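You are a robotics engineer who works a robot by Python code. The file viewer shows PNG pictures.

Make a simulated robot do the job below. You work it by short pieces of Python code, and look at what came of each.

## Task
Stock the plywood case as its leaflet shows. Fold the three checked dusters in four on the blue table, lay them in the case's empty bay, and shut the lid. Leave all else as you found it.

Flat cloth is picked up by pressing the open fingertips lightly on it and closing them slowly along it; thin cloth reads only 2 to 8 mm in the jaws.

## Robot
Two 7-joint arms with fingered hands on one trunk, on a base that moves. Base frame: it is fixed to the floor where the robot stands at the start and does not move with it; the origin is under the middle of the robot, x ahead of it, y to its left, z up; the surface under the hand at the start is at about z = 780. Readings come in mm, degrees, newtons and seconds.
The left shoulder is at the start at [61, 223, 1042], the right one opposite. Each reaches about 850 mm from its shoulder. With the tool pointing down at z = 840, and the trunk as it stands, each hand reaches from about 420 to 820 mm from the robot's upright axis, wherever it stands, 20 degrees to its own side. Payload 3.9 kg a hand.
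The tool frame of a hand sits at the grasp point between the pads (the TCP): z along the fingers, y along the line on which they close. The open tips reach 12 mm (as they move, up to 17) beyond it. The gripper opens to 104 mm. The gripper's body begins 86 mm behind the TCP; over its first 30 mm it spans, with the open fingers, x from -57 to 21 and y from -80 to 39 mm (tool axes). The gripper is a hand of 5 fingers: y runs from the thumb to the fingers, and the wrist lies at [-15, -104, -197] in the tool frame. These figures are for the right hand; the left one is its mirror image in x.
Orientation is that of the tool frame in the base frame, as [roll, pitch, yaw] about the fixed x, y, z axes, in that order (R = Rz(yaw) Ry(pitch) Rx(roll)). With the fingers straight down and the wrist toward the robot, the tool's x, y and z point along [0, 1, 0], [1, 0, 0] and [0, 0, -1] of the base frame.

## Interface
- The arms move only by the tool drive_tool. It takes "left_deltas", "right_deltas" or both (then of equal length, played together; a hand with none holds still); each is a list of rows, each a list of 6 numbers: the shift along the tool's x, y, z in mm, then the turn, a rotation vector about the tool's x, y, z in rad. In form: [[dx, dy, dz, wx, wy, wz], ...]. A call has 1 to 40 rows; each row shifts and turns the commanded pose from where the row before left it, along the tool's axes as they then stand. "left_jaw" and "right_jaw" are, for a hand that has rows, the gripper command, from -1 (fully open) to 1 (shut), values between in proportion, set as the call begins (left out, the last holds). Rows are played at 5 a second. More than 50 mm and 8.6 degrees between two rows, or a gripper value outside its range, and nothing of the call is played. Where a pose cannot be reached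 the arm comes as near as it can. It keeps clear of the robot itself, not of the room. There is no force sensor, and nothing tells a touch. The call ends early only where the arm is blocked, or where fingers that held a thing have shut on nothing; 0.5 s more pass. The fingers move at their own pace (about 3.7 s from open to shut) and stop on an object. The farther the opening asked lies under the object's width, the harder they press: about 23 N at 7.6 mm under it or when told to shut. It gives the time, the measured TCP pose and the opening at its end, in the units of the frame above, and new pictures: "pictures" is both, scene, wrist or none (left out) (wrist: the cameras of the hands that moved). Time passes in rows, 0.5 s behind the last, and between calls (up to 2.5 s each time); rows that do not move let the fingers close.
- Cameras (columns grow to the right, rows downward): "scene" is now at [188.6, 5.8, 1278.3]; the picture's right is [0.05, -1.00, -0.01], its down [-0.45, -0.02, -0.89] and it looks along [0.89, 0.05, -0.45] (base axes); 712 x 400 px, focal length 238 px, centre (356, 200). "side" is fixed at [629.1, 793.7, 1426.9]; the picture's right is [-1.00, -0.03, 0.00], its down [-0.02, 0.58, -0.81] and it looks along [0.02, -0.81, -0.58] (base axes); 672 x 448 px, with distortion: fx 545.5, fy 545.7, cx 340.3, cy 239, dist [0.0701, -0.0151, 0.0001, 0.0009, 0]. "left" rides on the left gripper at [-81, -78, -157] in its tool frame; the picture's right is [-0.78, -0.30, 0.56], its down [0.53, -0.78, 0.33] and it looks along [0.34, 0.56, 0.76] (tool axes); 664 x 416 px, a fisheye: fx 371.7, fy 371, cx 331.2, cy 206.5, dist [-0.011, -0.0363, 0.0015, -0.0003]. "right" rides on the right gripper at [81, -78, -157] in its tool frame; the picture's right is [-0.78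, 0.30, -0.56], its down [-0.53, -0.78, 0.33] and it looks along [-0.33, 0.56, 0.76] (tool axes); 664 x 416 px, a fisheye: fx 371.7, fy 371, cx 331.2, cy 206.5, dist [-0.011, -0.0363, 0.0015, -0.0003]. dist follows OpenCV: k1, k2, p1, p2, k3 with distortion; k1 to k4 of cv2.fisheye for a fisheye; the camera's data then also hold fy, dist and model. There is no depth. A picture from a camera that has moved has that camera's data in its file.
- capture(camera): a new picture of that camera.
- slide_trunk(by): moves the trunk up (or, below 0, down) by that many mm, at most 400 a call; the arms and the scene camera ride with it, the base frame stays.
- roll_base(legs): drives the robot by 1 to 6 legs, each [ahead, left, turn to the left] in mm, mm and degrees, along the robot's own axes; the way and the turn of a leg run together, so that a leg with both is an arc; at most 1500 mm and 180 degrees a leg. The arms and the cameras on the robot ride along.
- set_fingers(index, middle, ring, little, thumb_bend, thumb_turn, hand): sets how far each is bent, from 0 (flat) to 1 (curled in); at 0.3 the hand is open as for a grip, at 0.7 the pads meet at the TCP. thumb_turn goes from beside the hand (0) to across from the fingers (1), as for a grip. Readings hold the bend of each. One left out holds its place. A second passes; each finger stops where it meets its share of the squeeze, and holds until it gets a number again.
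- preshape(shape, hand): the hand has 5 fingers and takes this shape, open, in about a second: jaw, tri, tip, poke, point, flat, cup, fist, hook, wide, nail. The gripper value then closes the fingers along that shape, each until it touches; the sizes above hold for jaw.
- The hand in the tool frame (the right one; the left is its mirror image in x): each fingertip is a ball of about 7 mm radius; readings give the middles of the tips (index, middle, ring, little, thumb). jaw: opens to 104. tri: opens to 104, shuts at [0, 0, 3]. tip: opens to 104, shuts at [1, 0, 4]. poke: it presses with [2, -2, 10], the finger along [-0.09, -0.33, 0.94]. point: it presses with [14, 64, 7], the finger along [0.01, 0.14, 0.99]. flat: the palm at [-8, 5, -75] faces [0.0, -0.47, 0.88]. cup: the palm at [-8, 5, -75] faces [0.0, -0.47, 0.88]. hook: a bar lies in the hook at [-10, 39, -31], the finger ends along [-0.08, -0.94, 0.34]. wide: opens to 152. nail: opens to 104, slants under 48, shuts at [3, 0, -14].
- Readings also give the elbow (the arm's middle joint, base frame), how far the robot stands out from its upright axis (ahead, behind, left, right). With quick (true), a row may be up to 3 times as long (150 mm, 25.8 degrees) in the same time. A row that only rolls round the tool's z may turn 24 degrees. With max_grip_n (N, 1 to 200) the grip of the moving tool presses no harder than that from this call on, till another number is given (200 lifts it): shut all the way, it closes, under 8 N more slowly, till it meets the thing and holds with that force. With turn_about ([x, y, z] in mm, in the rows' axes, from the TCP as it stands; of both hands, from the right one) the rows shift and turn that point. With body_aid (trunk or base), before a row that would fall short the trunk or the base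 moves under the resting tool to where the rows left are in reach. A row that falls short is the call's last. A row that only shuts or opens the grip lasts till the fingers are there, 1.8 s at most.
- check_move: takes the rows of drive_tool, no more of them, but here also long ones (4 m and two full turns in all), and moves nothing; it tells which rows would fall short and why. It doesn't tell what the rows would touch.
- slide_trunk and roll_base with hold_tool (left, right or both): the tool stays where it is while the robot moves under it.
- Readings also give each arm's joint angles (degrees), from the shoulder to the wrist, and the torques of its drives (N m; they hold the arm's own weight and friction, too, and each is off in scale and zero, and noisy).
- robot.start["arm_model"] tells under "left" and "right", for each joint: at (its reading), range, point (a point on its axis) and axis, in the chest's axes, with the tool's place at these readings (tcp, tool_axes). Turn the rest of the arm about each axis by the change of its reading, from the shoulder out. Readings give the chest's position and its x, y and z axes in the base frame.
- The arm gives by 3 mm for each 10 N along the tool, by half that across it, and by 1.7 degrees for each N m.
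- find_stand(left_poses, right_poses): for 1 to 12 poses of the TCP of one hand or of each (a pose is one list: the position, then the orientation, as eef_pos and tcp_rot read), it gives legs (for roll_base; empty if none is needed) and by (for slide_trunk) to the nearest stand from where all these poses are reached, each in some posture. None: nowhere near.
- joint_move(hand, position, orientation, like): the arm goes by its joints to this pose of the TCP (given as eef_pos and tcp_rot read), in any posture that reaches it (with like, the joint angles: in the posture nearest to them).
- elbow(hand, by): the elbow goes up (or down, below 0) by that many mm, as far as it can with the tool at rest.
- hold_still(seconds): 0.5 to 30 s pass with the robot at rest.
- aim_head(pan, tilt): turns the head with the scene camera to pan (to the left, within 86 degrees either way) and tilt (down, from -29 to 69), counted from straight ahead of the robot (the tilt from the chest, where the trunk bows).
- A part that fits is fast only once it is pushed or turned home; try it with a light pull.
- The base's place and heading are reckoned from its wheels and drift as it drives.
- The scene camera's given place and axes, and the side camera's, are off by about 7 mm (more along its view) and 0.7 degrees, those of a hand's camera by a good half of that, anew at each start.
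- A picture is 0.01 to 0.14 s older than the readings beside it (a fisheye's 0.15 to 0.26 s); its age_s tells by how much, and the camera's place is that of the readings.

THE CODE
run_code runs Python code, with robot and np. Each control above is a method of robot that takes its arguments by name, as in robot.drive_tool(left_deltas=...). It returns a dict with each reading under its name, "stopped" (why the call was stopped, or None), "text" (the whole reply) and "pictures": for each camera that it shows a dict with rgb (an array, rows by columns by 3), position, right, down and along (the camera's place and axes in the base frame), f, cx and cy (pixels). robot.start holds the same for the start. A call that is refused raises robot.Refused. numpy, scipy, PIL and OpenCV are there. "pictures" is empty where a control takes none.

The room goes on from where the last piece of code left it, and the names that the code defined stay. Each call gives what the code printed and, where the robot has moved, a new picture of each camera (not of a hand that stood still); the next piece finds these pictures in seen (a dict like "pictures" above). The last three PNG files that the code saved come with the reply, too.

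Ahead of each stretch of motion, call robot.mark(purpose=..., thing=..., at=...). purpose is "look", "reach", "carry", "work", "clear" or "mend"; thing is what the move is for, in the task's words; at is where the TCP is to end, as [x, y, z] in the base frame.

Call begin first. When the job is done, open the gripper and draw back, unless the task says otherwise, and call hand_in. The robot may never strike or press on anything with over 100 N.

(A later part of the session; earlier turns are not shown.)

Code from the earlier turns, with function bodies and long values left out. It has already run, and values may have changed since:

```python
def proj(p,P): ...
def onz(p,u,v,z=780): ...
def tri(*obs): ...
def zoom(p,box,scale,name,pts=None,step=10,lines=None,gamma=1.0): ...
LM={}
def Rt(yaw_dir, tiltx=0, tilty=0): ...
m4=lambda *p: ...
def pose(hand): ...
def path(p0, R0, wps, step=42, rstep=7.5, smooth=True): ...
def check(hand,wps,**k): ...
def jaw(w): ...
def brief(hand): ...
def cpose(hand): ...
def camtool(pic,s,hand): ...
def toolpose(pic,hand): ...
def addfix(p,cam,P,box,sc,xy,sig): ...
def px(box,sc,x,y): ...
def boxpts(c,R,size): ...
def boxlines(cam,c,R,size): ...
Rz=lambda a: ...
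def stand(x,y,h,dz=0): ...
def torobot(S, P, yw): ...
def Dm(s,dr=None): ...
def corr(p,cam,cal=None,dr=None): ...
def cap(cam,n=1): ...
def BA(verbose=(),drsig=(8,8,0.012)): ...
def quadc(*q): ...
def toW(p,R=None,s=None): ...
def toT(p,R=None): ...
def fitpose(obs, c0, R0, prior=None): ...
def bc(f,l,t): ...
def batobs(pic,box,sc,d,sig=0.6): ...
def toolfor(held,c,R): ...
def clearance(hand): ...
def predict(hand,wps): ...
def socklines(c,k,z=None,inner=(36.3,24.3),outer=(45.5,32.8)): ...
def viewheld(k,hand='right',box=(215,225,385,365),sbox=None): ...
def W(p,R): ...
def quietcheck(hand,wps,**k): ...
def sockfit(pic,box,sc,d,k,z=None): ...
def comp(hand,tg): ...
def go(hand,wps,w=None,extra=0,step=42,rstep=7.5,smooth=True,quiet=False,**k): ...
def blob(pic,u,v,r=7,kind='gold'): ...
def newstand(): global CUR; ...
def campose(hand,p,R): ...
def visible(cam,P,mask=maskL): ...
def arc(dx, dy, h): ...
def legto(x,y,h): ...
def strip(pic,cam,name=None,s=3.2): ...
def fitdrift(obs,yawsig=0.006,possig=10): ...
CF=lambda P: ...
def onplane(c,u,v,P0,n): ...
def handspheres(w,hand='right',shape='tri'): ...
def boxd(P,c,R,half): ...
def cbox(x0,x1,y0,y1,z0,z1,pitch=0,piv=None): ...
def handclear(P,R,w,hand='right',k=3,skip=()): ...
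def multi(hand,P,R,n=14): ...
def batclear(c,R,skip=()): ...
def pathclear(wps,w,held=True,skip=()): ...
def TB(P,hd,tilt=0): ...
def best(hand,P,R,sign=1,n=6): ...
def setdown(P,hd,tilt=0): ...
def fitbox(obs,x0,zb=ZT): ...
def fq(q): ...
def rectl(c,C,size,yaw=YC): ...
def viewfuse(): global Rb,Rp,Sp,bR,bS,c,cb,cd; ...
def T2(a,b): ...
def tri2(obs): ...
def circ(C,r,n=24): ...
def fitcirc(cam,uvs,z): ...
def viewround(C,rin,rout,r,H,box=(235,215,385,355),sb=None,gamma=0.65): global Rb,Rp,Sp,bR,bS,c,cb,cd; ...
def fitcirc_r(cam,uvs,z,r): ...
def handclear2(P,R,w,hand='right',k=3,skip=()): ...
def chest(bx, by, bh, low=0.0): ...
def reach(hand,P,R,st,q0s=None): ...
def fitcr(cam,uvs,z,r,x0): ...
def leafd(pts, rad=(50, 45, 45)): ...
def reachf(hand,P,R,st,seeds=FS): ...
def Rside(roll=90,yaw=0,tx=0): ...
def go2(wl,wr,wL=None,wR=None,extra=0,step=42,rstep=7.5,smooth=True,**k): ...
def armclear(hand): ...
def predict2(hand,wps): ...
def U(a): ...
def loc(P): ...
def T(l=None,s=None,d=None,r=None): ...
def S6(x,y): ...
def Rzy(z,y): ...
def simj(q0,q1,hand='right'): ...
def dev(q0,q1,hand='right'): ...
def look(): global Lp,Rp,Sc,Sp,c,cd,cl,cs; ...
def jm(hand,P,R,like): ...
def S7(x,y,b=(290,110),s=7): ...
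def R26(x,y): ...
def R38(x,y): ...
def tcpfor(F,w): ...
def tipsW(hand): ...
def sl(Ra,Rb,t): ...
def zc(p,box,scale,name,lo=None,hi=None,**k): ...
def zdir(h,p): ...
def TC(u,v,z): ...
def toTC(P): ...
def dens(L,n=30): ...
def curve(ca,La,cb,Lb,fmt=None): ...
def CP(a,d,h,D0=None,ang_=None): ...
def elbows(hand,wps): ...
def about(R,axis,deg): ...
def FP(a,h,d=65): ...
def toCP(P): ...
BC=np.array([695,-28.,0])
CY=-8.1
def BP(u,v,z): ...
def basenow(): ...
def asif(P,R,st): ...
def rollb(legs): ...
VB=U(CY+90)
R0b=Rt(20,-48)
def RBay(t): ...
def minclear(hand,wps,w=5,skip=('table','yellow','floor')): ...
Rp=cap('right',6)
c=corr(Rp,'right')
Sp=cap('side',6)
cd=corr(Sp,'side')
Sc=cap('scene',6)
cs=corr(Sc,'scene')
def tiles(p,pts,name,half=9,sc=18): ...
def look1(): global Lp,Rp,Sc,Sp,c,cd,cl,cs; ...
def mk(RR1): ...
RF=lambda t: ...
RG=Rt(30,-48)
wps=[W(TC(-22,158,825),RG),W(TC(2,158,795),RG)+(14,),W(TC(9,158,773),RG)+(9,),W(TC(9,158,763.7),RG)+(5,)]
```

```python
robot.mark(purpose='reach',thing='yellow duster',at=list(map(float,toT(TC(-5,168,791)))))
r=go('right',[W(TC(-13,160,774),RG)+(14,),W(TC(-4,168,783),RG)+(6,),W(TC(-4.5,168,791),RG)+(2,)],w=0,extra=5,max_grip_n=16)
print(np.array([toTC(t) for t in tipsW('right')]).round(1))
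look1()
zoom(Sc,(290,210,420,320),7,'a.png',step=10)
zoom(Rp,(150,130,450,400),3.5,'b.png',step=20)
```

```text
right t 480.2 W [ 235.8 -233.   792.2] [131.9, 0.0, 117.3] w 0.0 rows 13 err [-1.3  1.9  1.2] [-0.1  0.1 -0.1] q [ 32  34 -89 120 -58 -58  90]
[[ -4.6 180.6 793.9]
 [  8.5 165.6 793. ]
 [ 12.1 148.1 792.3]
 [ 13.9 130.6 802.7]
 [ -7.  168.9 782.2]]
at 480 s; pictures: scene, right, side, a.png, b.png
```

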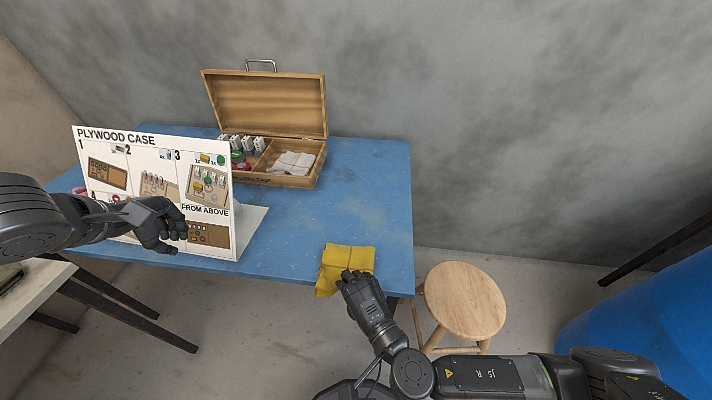

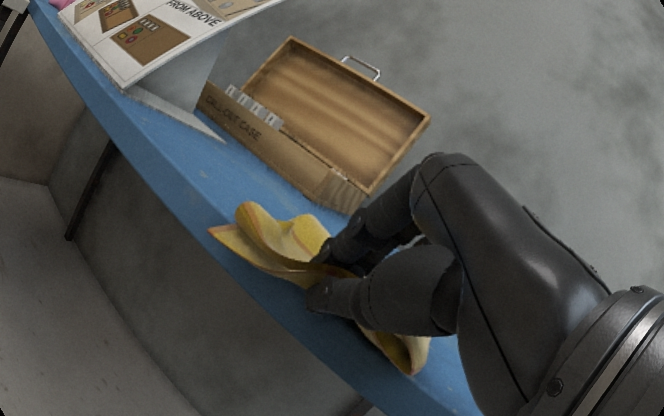

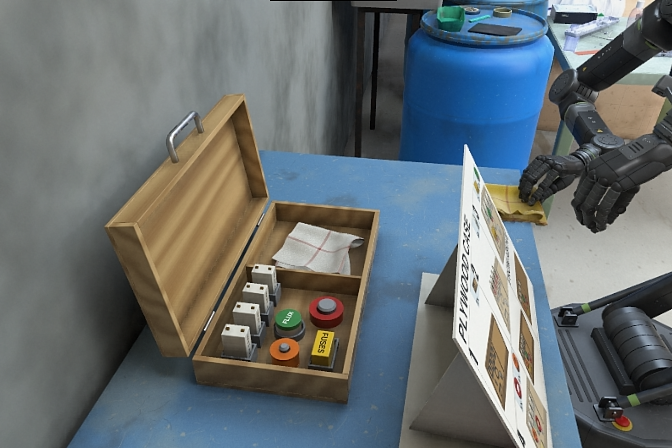

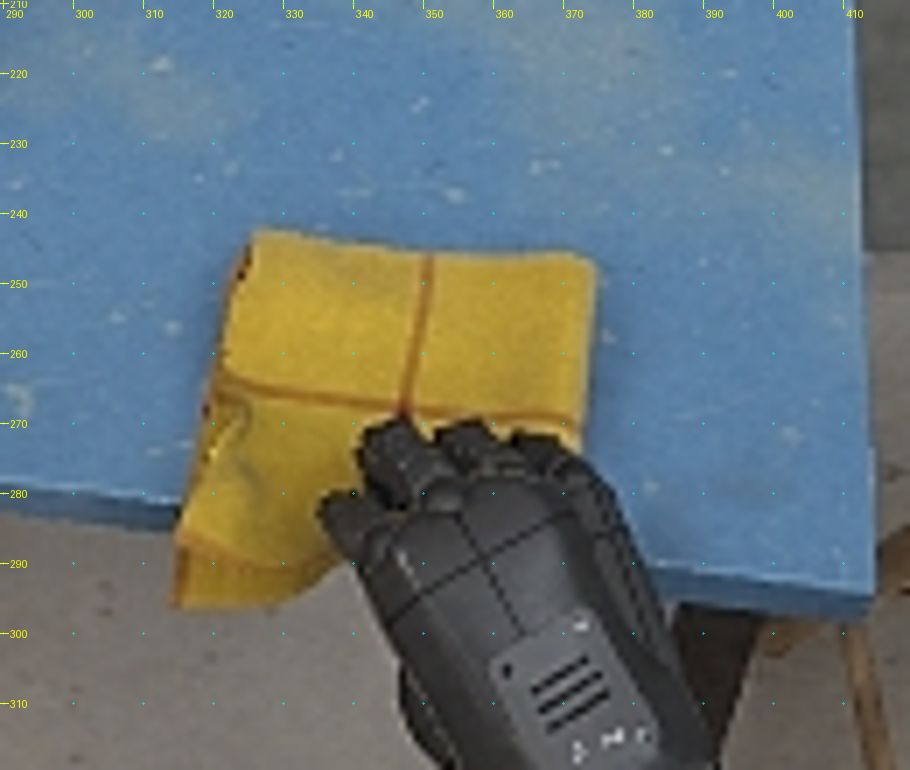

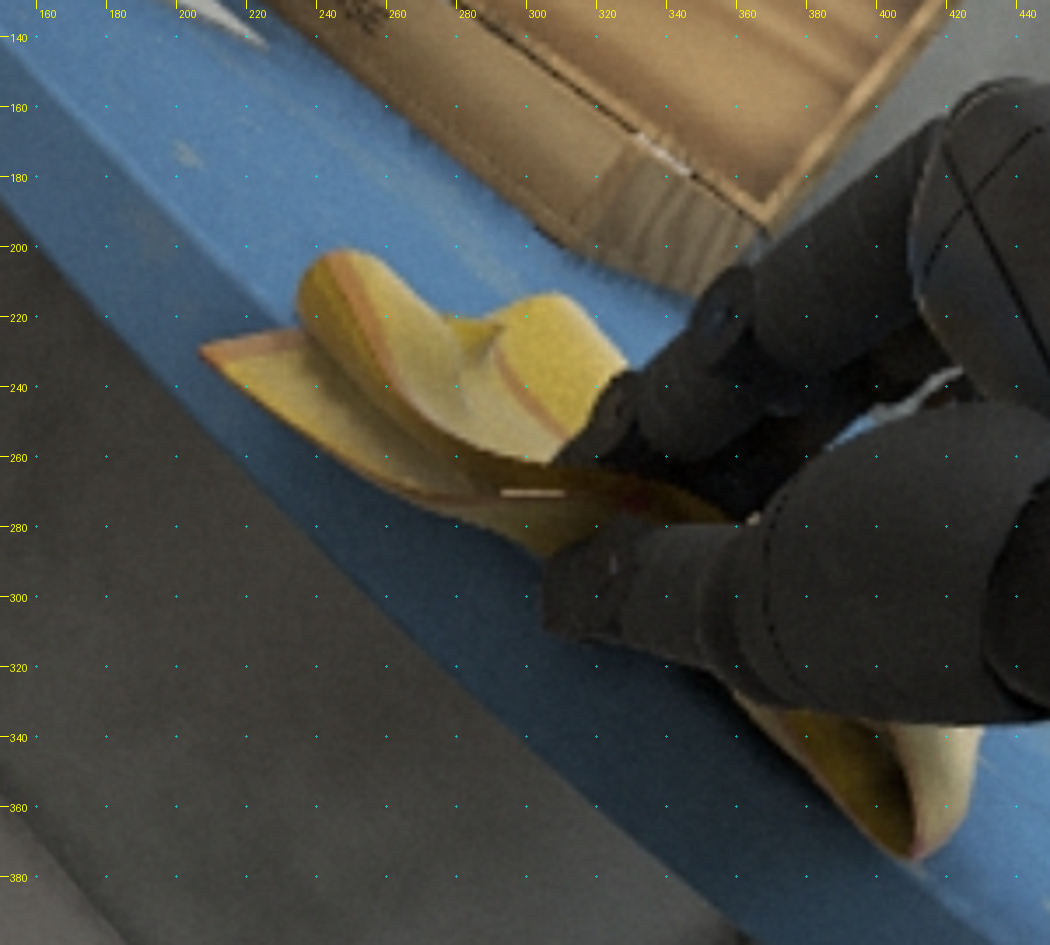

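```python
wps=[W(TC(-13,168,812),RG)+(12,),W(TC(15,150,880),Rt(25,-47)),W([425,-370,965],Rt(8,-45))]
print(quietcheck('right',wps))
robot.mark(purpose='carry',thing='yellow duster',at=list(map(float,wps[-1][0])))
r=go('right',wps)
look1()
zoom(Sc,(330,130,480,280),6,'a.png',step=20)
zoom(Sp,(380,40,560,220),5,'c.png',step=20)
```

```text
every row is in reach
right t 483.3 W [ 423.7 -367.5  965.3] [135.0, 0.1, 95.2] w 0.0 rows 9 err [-1.2  2.5  0.3] [-0.  -0.1 -0.1] q [ 56  41 -66 124 -12 -69  74]
at 484 s; pictures: scene, right, side, a.png, c.png
```

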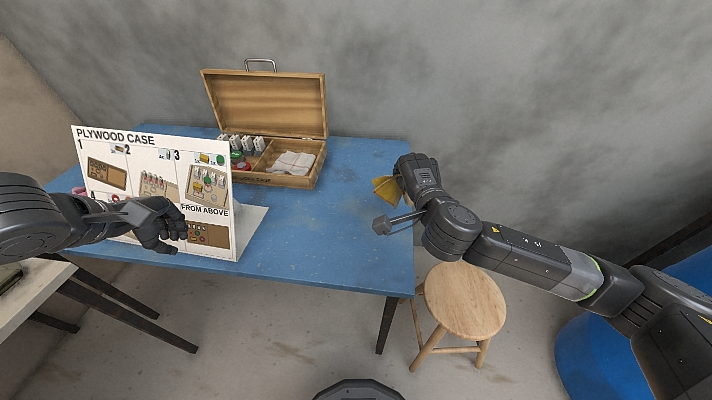

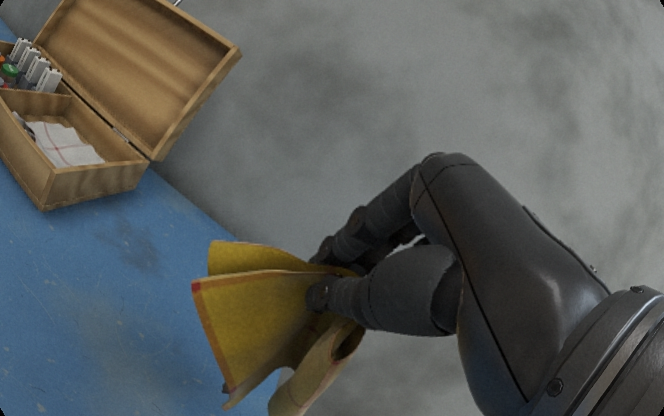

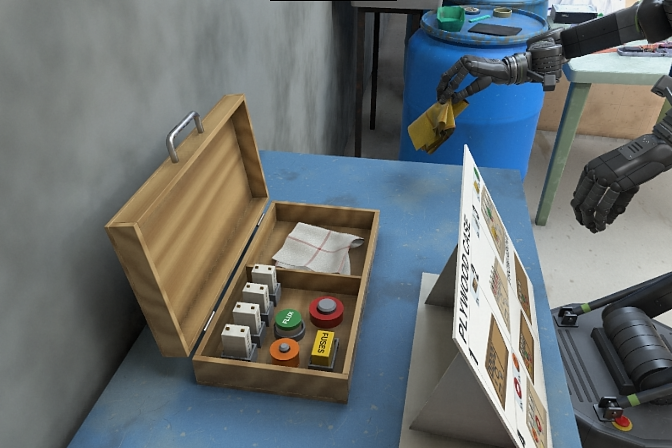

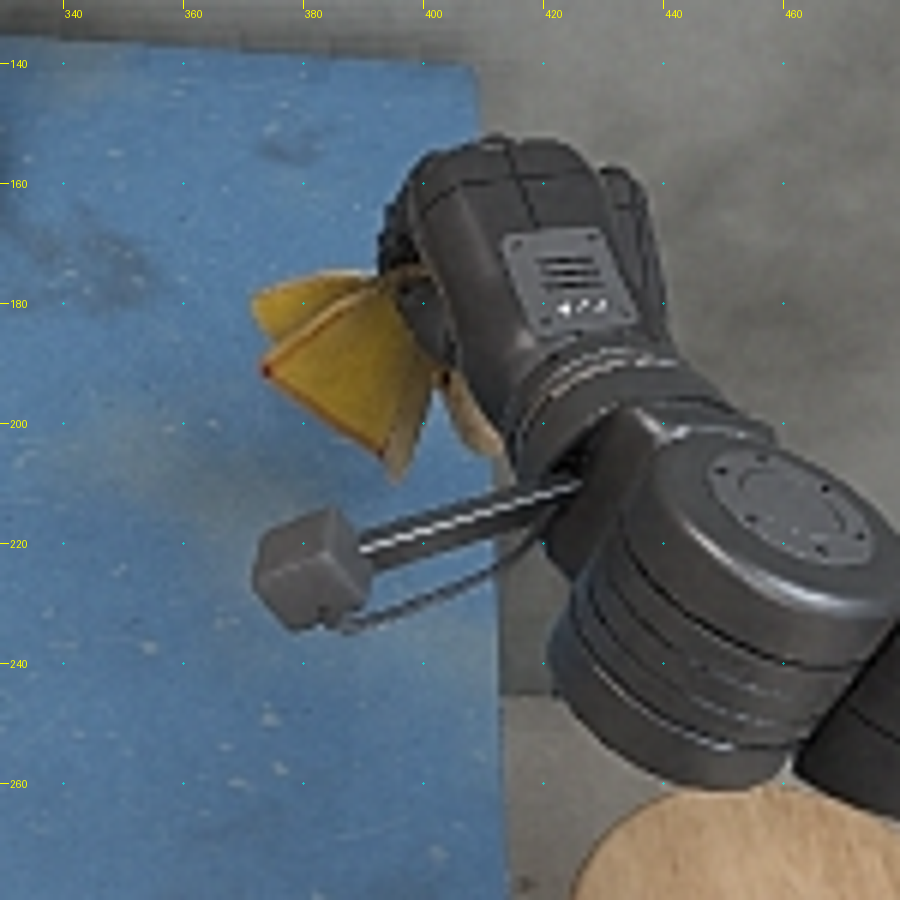

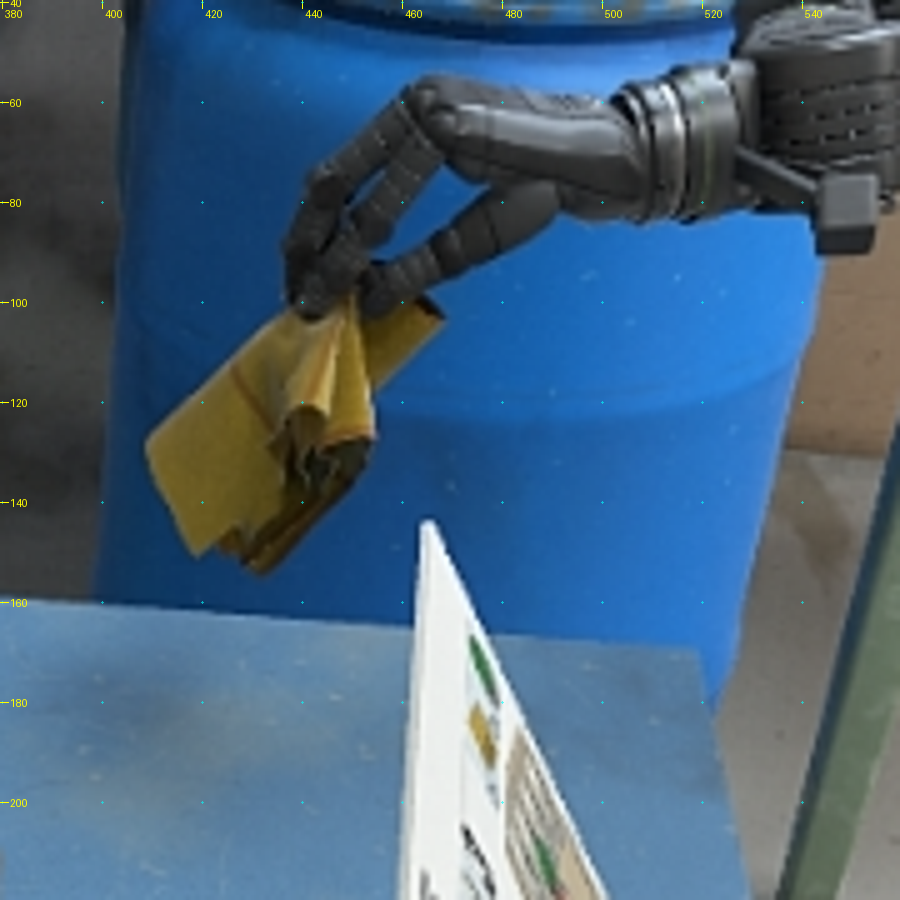

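```python
robot.mark(purpose='carry',thing='yellow duster',at=list(map(float,toT([518,-136,965]))))
r=rollb([legto(-40,-180,15)])
look()
print({k:np.round(v,1) for k,v in LM.items()})
pts=proj(cs,np.array(list(LM.values()),float))
print({k:p.round(1) for k,p in zip(LM,pts)})
zoom(Sc,(200,40,560,360),3.2,'a.png',step=20,pts=pts)
```

```text
None [-47.5, -187.9, 12.1] [ -43.3 -180.1   14.9] 485.4
{'Af': array([441.6, -71.7, 849. ]), 'An': array([420.3, -77.7, 849.7]), 'BLt': array([846.3, 272.4, 836.4]), 'BRt': array([ 790. , -151.7,  833.4]), 'Bf': array([369.6, -35.6, 849.4]), 'Bn': array([347.6, -36.1, 850.1]), 'Cf': array([ 723.5, -414.3,  847.3]), 'Cn': array([ 701.6, -415.3,  847.1]), 'FLb': array([628.6, 302.1, 784.8]), 'FLt': array([627.7, 302.5, 838. ]), 'FRb': array([ 571. , -121.5,  787.4]), 'FRt': array([ 570.6, -121.2,  835.3]), 'S1': array([788.9, 238. , 818.5]), 'S2': array([782. , 191.5, 819.4]), 'S3': array([775.9, 145.4, 819. ]), 'S4': array([769.4,  99. , 818.8]), 'fh': array([664.2, 227.3, 807.1]), 'lfB': array([493. ,   6.6, 784.1]), 'lfL': array([ 528.5,  427.1, 1047.4]), 'lfR': array([ 453.1,   13.9, 1046. ]), 'lidL': array([ 881.8,  267.7, 1056.1]), 'lidR': array([ 823.5, -152.9, 1059.9]), 'peg': array([663.5, 137.2, 820.4]), 'pin': array([720.9, 236.8, 828.3]), 'ring': array([721.2, 174.5, 805.2]), 'spool': array([ 780.5, -204.5,  808.7]), 'tFR': array([ 219.9, -401.8,  778.4]), 'w1': array([ 493.1, -253.1,  796. ]), 'w2': array([ 389.7, -167.4,  782.7]), 'fuse': array([ 595.2, -223.1,  815.2]), 'tin': array([ 821.3, -318.4,  811.7]), 'w3': array([ 354.4, -227.2,  785.9]), 'w4': array([ 406.1, -237.5,  803.4]), 'w5': array([ 380.4, -300.7,  814.4]), 'h1': array([711. , 206.9, 998.7]), 'h2': array([688.7, 209.5, 999.1]), 'S1flo': array([813.9, 251.5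, 818.2]), 'S1nlo': array([768.7, 257.4, 818.6]), 'S1nro': array([765.4, 224.4, 815.7]), 'S2flo': array([807.1, 204.7, 819.4]), 'S2nlo': array([762.5, 210.3, 819.4]), 'S2nro': array([758.5, 176.5, 817. ]), 'b1f': array([801.4, 236.2, 859.8]), 'b1n': array([779.3, 239.4, 860.6]), 'h13f': array([793. , 190.6, 903.8]), 'h13n': array([771.3, 193. , 903.4]), 'h14f': array([797.1, 213.8, 876.3]), 'h14n': array([775.6, 212.7, 877.2]), 'h15f': array([795.3, 185.3, 895.5]), 'h15n': array([773.6, 188.8, 895.8]), 'h7f': array([800.6, 235.4, 895.5]), 'h7n': array([778.5, 239. , 896.4]), 'h8f': array([800.2, 236.8, 877.2]), 'h8n': array([778.4, 239.8, 877.3]), 'h22f': array([742.2, 131.7, 997. ]), 'h22n': array([720. , 134. , 997.3]), 'lfRb': array([305.,  45., 782.]), 'lfLb': array([380., 460., 782.])}
{'Af': array([364.6, 225.2]), 'An': array([365.1, 232.1]), 'BLt': array([304. , 132.4]), 'BRt': array([409.3, 156.4]), 'Bf': array([343. , 245.3]), 'Bn': array([340.4, 253. ]), 'Cf': array([493.3, 177.2]), 'Cn': array([494.6, 181.9]), 'FLb': array([274.2, 175.3]), 'FLt': array([270. , 163.5]), 'FRb': array([389.7, 208.3]), 'FRt': array([391.2, 197.5]), 'S1': array([307.1, 145.2]), 'S2': array([317.7, 147.6]), 'S3': array([328.6, 150.3]), 'S4': array([339.9, 153.1]), 'fh': array([296.6, 167.5]), 'lfB': array([342.5, 220.1]), 'lfL': array([185.7, 113.9]), 'lfR': array([327.2, 153.7]), 'lidL': array([298.8,  69.7]), 'lidR': array([422.8,  86.1]), 'peg': array([320. , 168.6]), 'pin': array([299.6, 153.1]), 'ring': array([316.5, 160.7]), 'spool': array([423.1, 165.8]), 'tFR': array([506.7, 372.2]), 'w1': array([433.4, 235.8]), 'w2': array([396.2, 264.4]), 'fuse': array([425.8, 202.5]), 'tin': array([456.6, 163.1]), 'w3': array([419.3, 282.4]), 'w4': array([426.4, 260.8]), 'w5': array([454.6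, 274.1]), 'h1': array([297.4, 110. ]), 'h2': array([293.5, 113. ]), 'S1flo': array([306.4, 141.3]), 'S1nlo': array([300.3, 147.3]), 'S1nro': array([308.1, 149.7]), 'S2flo': array([316.8, 143.6]), 'S2nlo': array([311.1, 149.8]), 'S2nro': array([319.2, 152.2]), 'b1f': array([307.1, 134. ]), 'b1n': array([303.9, 136.8]), 'h13f': array([316.1, 125.9]), 'h13n': array([313.2, 128.9]), 'h14f': array([311.6, 131.4]), 'h14n': array([309.6, 134.2]), 'h15f': array([318. , 127.9]), 'h15n': array([314.9, 130.7]), 'h7f': array([305.7, 125.5]), 'h7n': array([302.3, 128.1]), 'h8f': array([306.1, 130. ]), 'h8n': array([303. , 132.9]), 'h22f': array([324. , 108.7]), 'h22n': array([320.8, 111.7]), 'lfRb': array([305.4, 275.3]), 'lfLb': array([186.5, 219.9])}
at 486 s; pictures: scene, right, left, side, a.png
```

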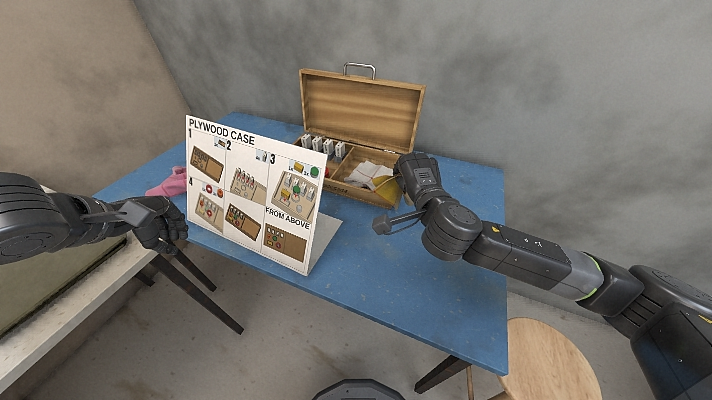

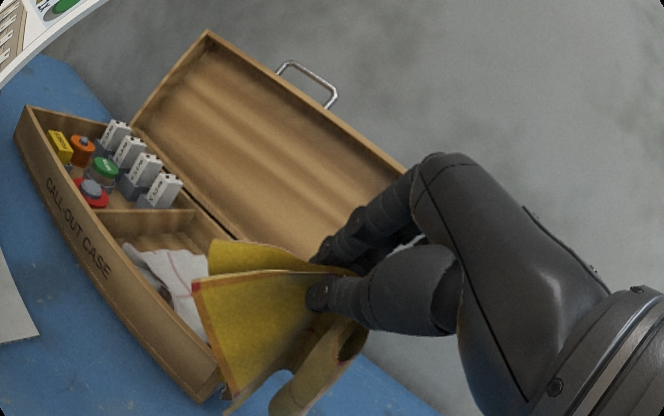

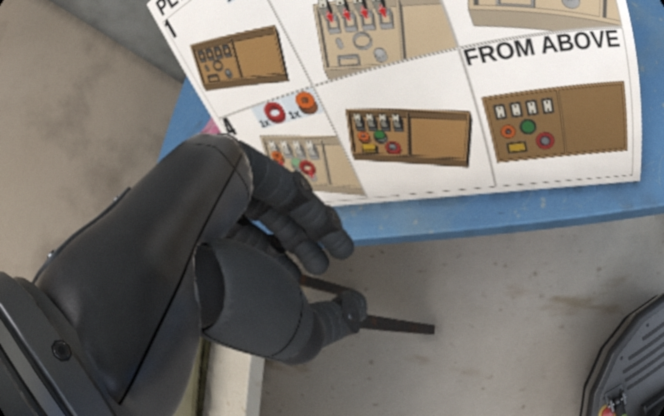

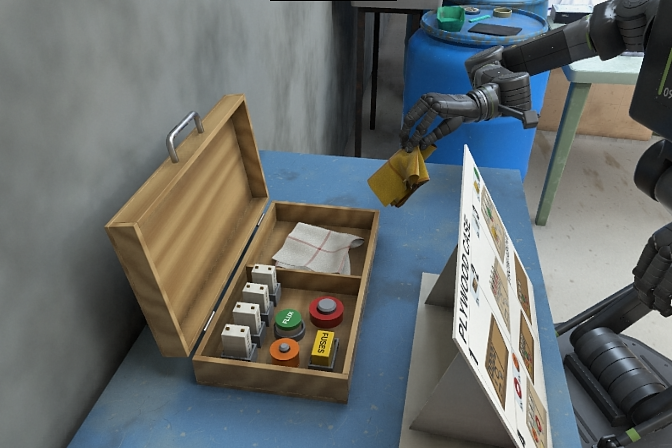

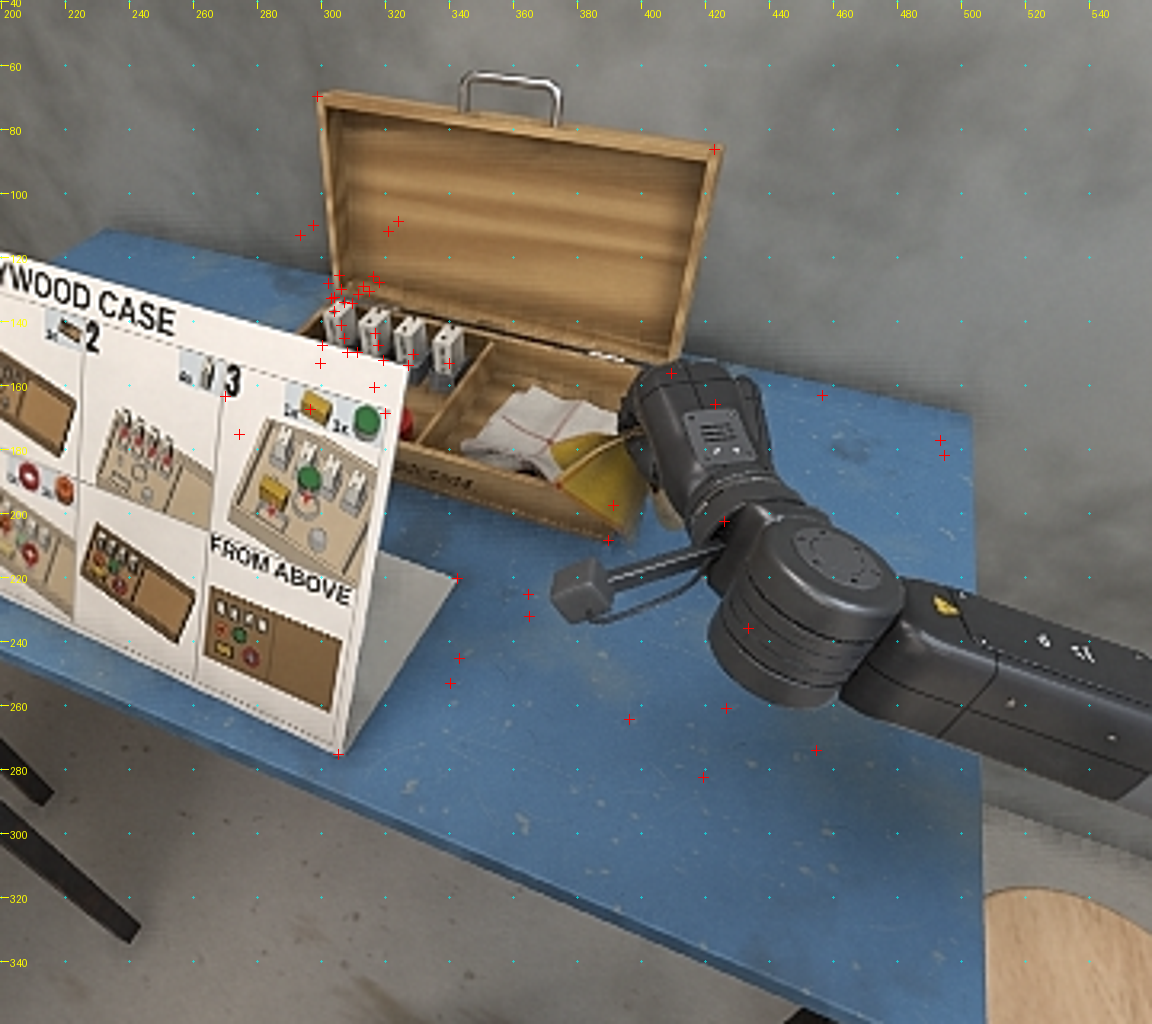

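```python
zoom(Sp,(350,120,450,220),9,'c.png',step=10,gamma=0.8)
zoom(Rp,(170,220,400,416),4.5,'b.png',step=20,gamma=0.7)
zoom(Sp,(255,195,385,290),8,'a.png',step=10)
print(BC,R0b.round(2),VB.round(2))
```

```text
[695. -28.   0.] [[-0.34  0.63  0.7 ]
 [ 0.94  0.23  0.25]
 [ 0.    0.74 -0.67]] [0.14 0.99 0.  ]
at 486 s; pictures: c.png, b.png, a.png
```

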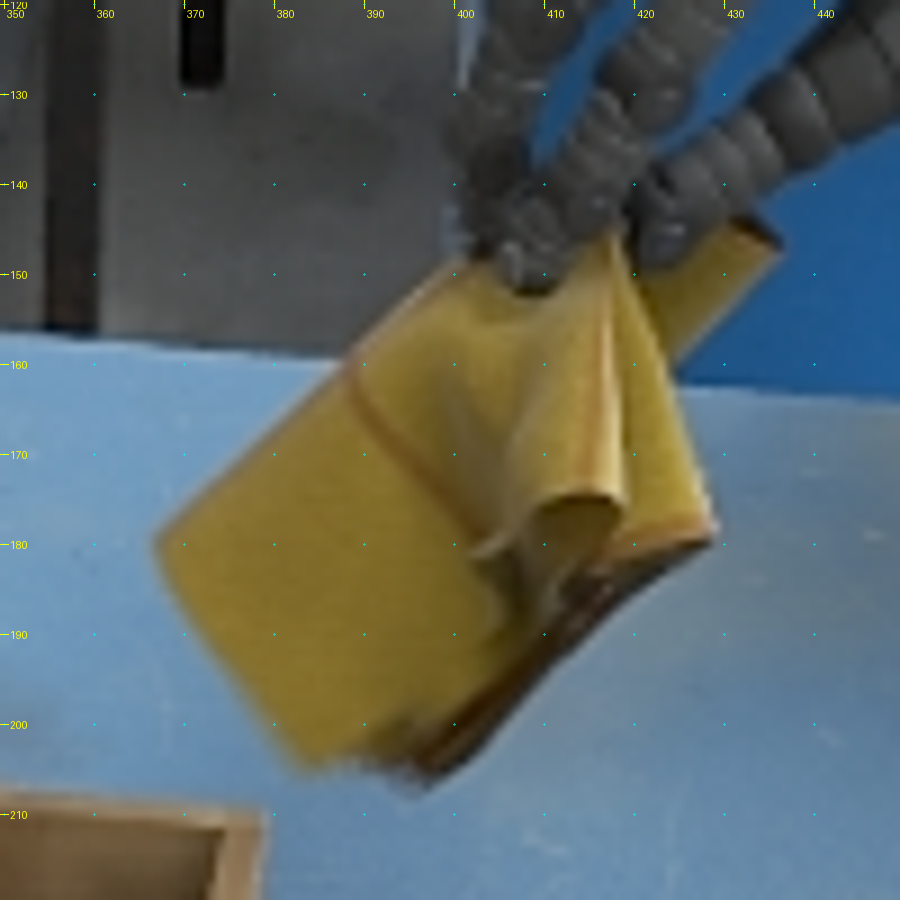

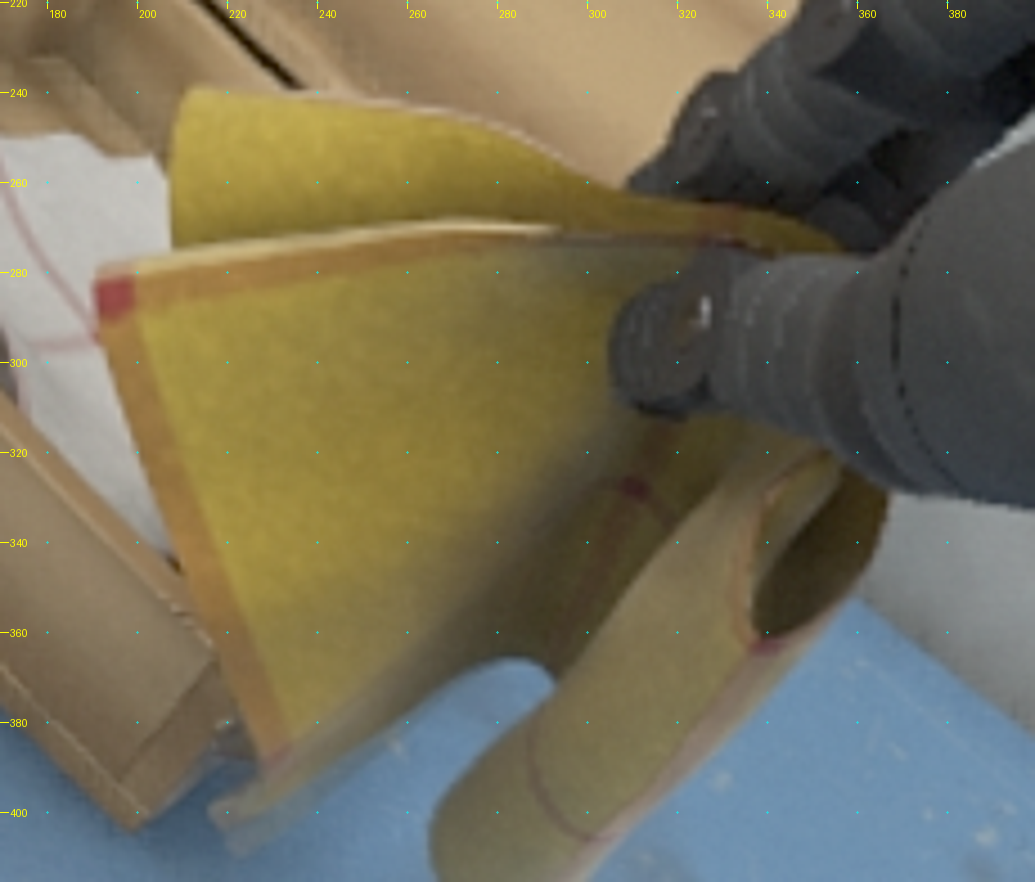

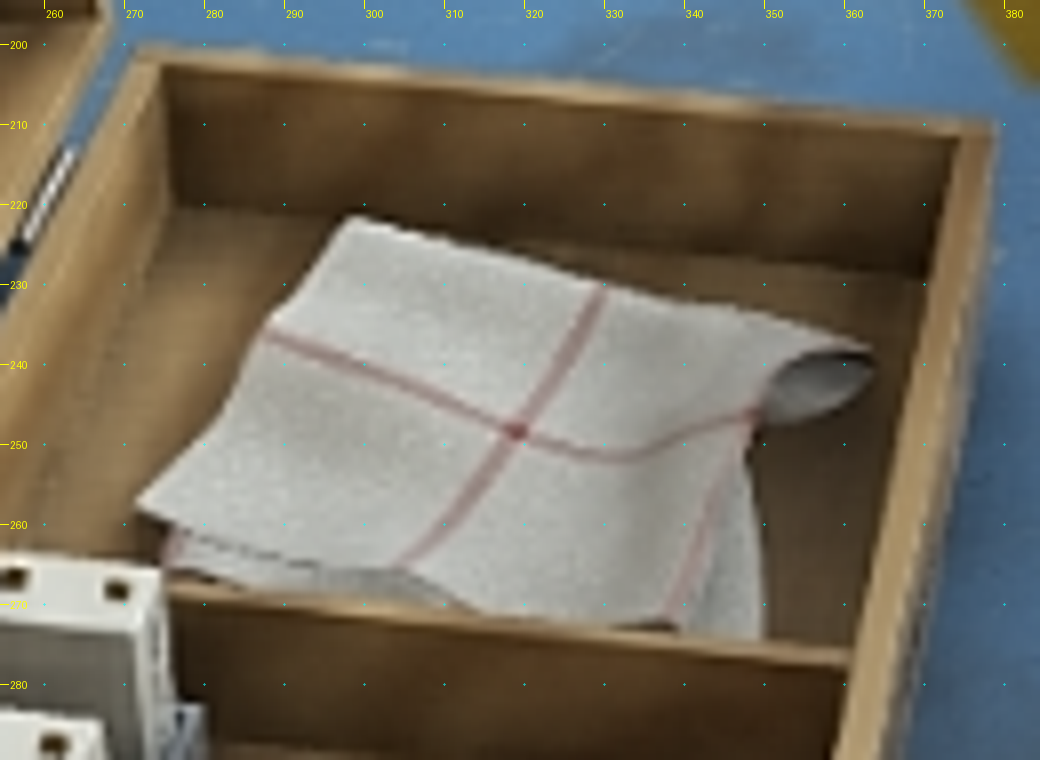

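```python
P0,R0=toW(*pose('right')); print(P0.round(1))
def toB(P): d=np.array(P)-BC; return np.array([d@U(CY),d@U(CY+90),d[2]])
Hh=Rz(-23)
for n,a,b in [('nearL',(428.5,178),(195,286)),('farL',(396,206),(220,402)),('nearR',(436,147),(339,363)),('ridge',(368,181),(284,365)),('nearLup',(418,174),(212,242))]:
    X,e=tri((cd,*a),(c,*b)); print(n,X,(Hh@(X-P0)).round(0),(R0.T@(X-P0)).round(0),e)
for n,uv,z in [('W farR',(298,221.5),803),('W farL',(271.5,257),803),('W nearR',(363.5,239.5),803),('W nearmid',(348,246.5),820),('W c',(319,248.5),803)]:
    print(n,toB(onz(cd,*uv,z)).round(0))
```

```text
[ 515.2 -133.7  965.6]
nearL [486.8 -83.4 930.3] [ -7.  57. -35.] [ 57. -30.  20.] [[0.1, 0.2], [0.8, -0.3]]
farL [ 536.  -134.1  836. ] [  19.   -8. -130.] [ -8. -78. 105.] [[0.4, 0.6], [1.9, -0.7]]
nearR [ 467.9 -156.3  956.5] [-52.  -2.  -9.] [ -3. -43. -31.] [[0.0, 0.2], [0.8, -0.3]]
ridge [ 590.4 -159.3  870.9] [ 59. -53. -95.] [-52. -25. 109.] [[1.6, 3.7], [9.0, -3.9]]
nearLup [508.3 -72.2 944.9] [ 18.  59. -21.] [59. -2. 27.] [[-0.0, -0.0], [-0.0, 0.0]]
W farR [ 52. -89. 803.]
W farL [ 73.  34. 803.]
W nearR [-87. -50. 803.]
W nearmid [-65.   0. 820.]
W c [ -8.  -7. 803.]
at 486 s; pictures: none, as the robot has not moved
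```

```python
wps=[W(BP(-40,-65,985),RBay(15)),W(BP(45,-15,975),RBay(32))]
print(quietcheck('right',wps),minclear('right',wps,0))
full=wps+[W(BP(55,-5,930),RBay(32)),W(BP(25,-5,886),RBay(30)),W(BP(-6,-5,850),RBay(28)),W(BP(-28,-5,835),RBay(29)),W(BP(-42,-5,822),RBay(31))]
print(quietcheck('right',full),minclear('right',full,0))
robot.mark(purpose='carry',thing='yellow duster',at=list(map(float,full[-1][0])))
r=go('right',wps)
look()
zoom(Sp,(240,100,400,290),6,'c.png',step=20,gamma=0.8)
zoom(Rp,(100,150,450,416),3,'b.png',step=20,gamma=0.8)
zoom(Sc,(320,90,440,210),7,'a.png',step=20)
```

```text
every row is in reach [('lidT', 64.5), ('lidR', 67.1), ('leaf', 68.6), ('lidP', 90.4), ('front', 121.8)]
every row is in reach [('front', 27.0), ('right', 43.7), ('lidR', 58.6), ('lidT', 63.3), ('leaf', 68.6)]
right t 489.8 W [737.3 -49.9 975.6] [160.8, -14.5, 103.7] w 0.0 rows 6 err [-0.2 -0.7  0.6] [-0.   0.1 -0.2] q [ 83  10 -61  45  41 -46  42]
at 491 s; pictures: scene, right, side, c.png, b.png, a.png
```

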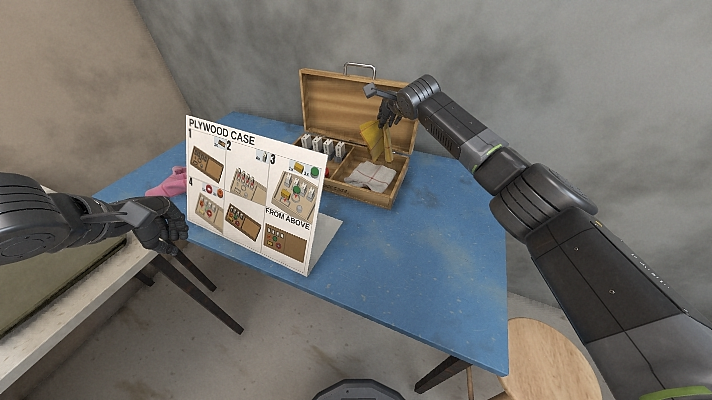

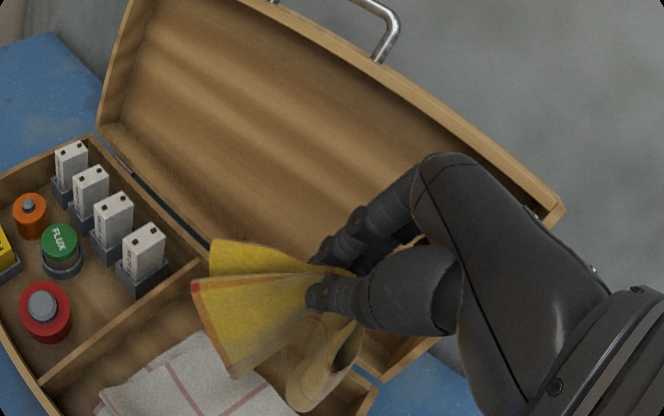

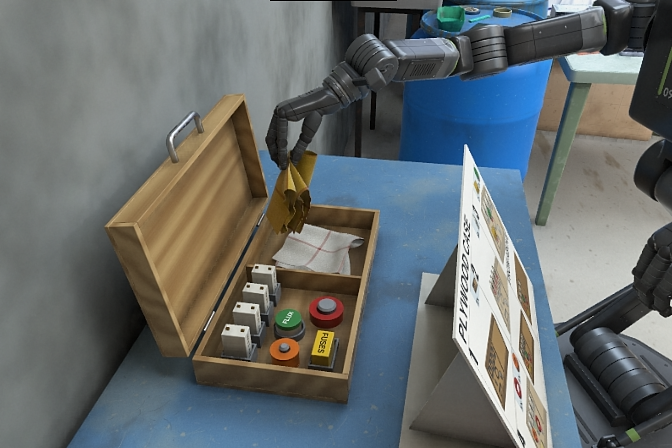

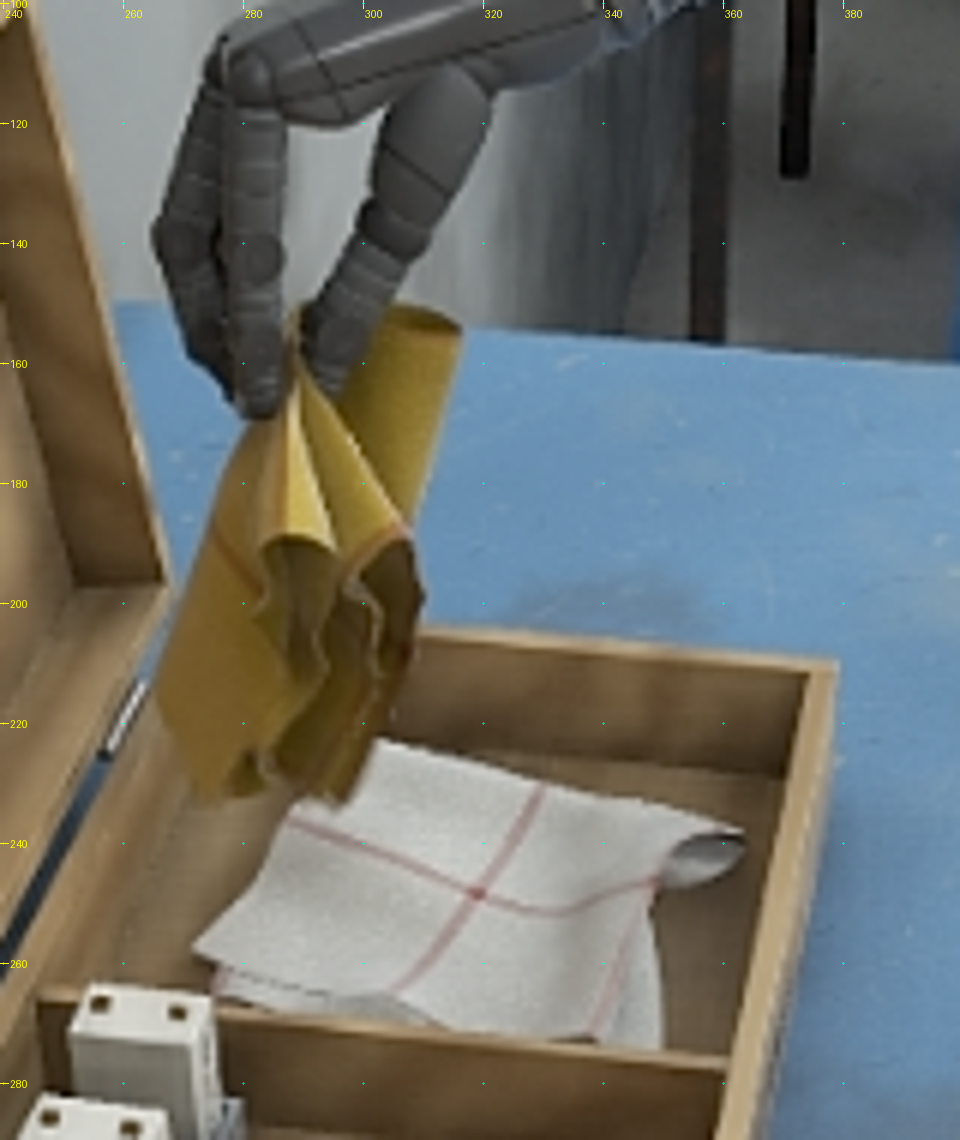

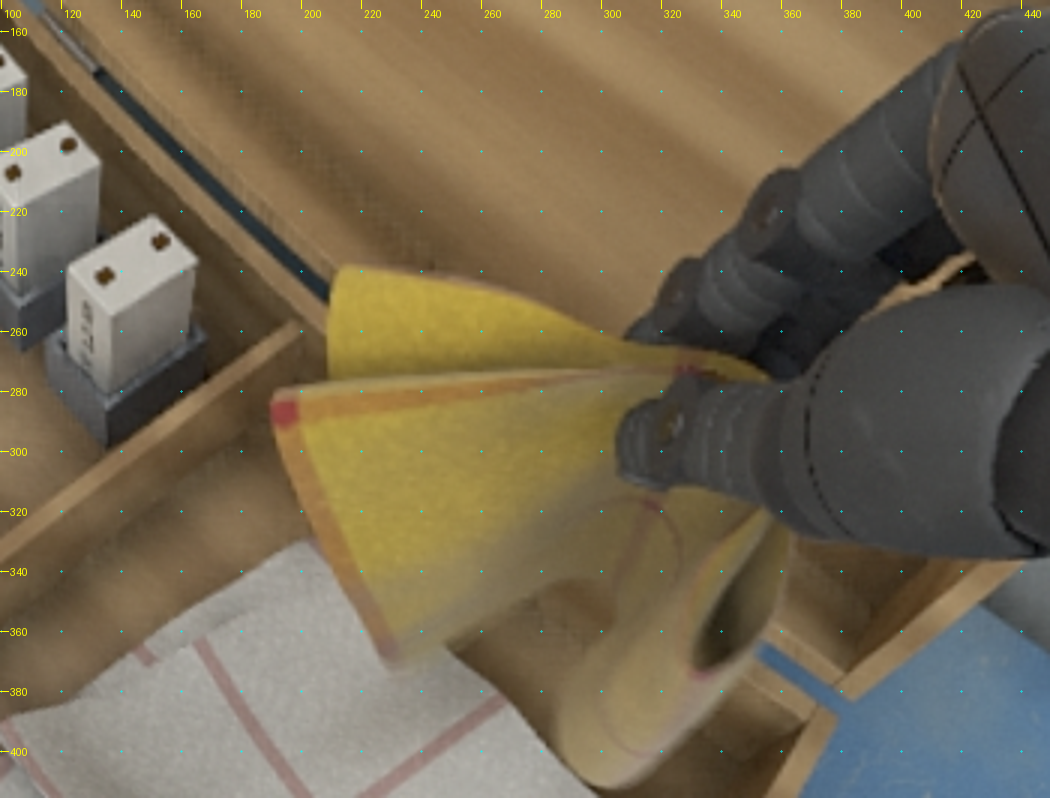

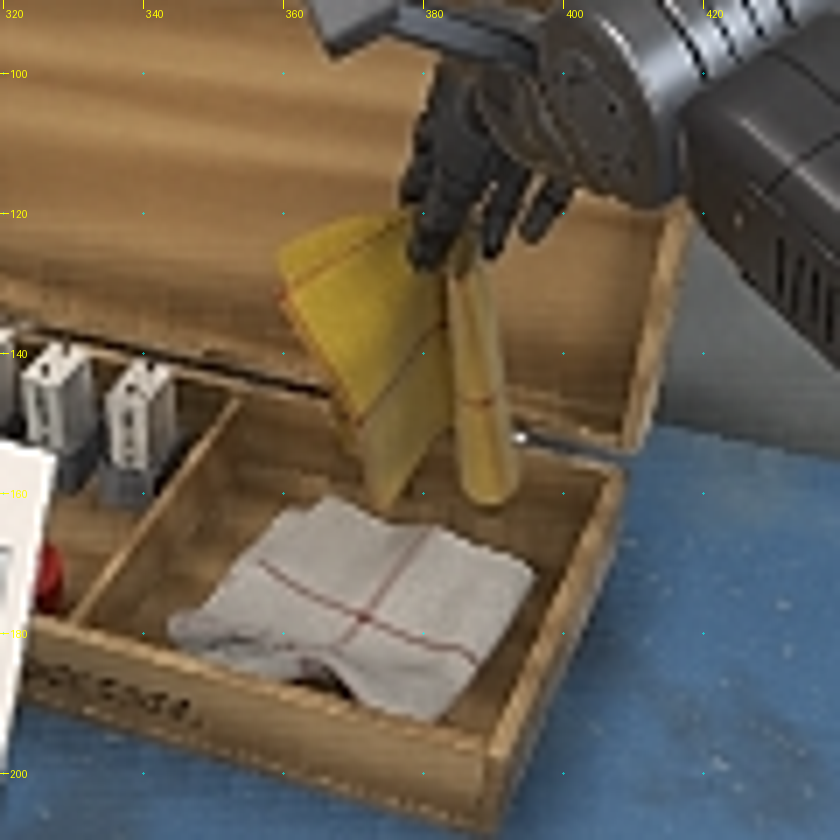

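```python
P0,R0=toW(*pose('right')); print(toB(P0).round(1))
for n,obs in [('farL',[(cd,296,232),(cs,374.5,162)]),('farL r',[(cd,296,232),(c,232,373)]),('farR',[(cs,389,161),(c,303,411)]),('nearL',[(cd,307.5,187.5),(c,195,287),(cs,359.5,132)]),('nearR',[(cd,316,154),(c,332,374)]),('ridge',[(cd,266,215),(cs,384,147)])]:
    X,e=tri(*obs); print(n,toB(X).round(0),e)
for n,uv,z in [('W farR',(396,171),800),('W farL',(366.5,160),800),('W nearR',(381,192),800),('W nearL',(343.5,179),803)]:
    print(n,toB(onz(cs,*uv,z)).round(0))
```

```text
[ 45.  -15.7 975.6]
farL [ 34.  -6. 835.] [[0.4, 0.5], [0.2, -0.3]]
farL r [ 31.  -0. 840.] [[1.2, 0.6], [2.0, -2.1]]
farR [ 32. -59. 855.] [[0.7, -0.3], [-3.4, -0.3]]
nearL [ -0.  35. 959.] [[0.2, 0.4], [-1.5, -0.7], [0.4, -0.2]]
nearR [  0. -43. 981.] [[0.6, 0.5], [2.1, -2.1]]
ridge [ 94. -18. 860.] [[-0.1, -0.1], [-0.0, 0.1]]
W farR [ 57. -80. 800.]
W farL [ 77.  39. 800.]
W nearR [-63. -65. 800.]
W nearL [-55.  72. 803.]
at 491 s; pictures: none, as the robot has not moved
```

```python
wps=[W(BP(57,2,940),RBay(30))+(20,),W(BP(50,4,915),RBay(28))+(14,),W(BP(22,4,882),RBay(27))+(14,)]
print(quietcheck('right',wps),minclear('right',wps,0))
r=go('right',wps)
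look()
zoom(Sp,(240,140,400,290),6,'c.png',step=20,gamma=0.8)
zoom(Rp,(100,150,450,416),3,'b.png',step=20,gamma=0.8)
zoom(Sc,(320,110,440,210),7,'a.png',step=20)
```

```text
every row is in reach [('lidT', 62.4), ('lidR', 62.8), ('back', 73.5), ('lidB', 75.4), ('lidP', 76.9)]
right t 493.7 W [717.  -28.5 883.5] [156.4, -12.3, 104.4] w 0.0 rows 7 err [-0.4 -1.3  1.5] [ 0.2 -0.1  0.1] q [ 73  10 -65  49  24 -39  57]
at 494 s; pictures: scene, right, side, c.png, b.png, a.png
```

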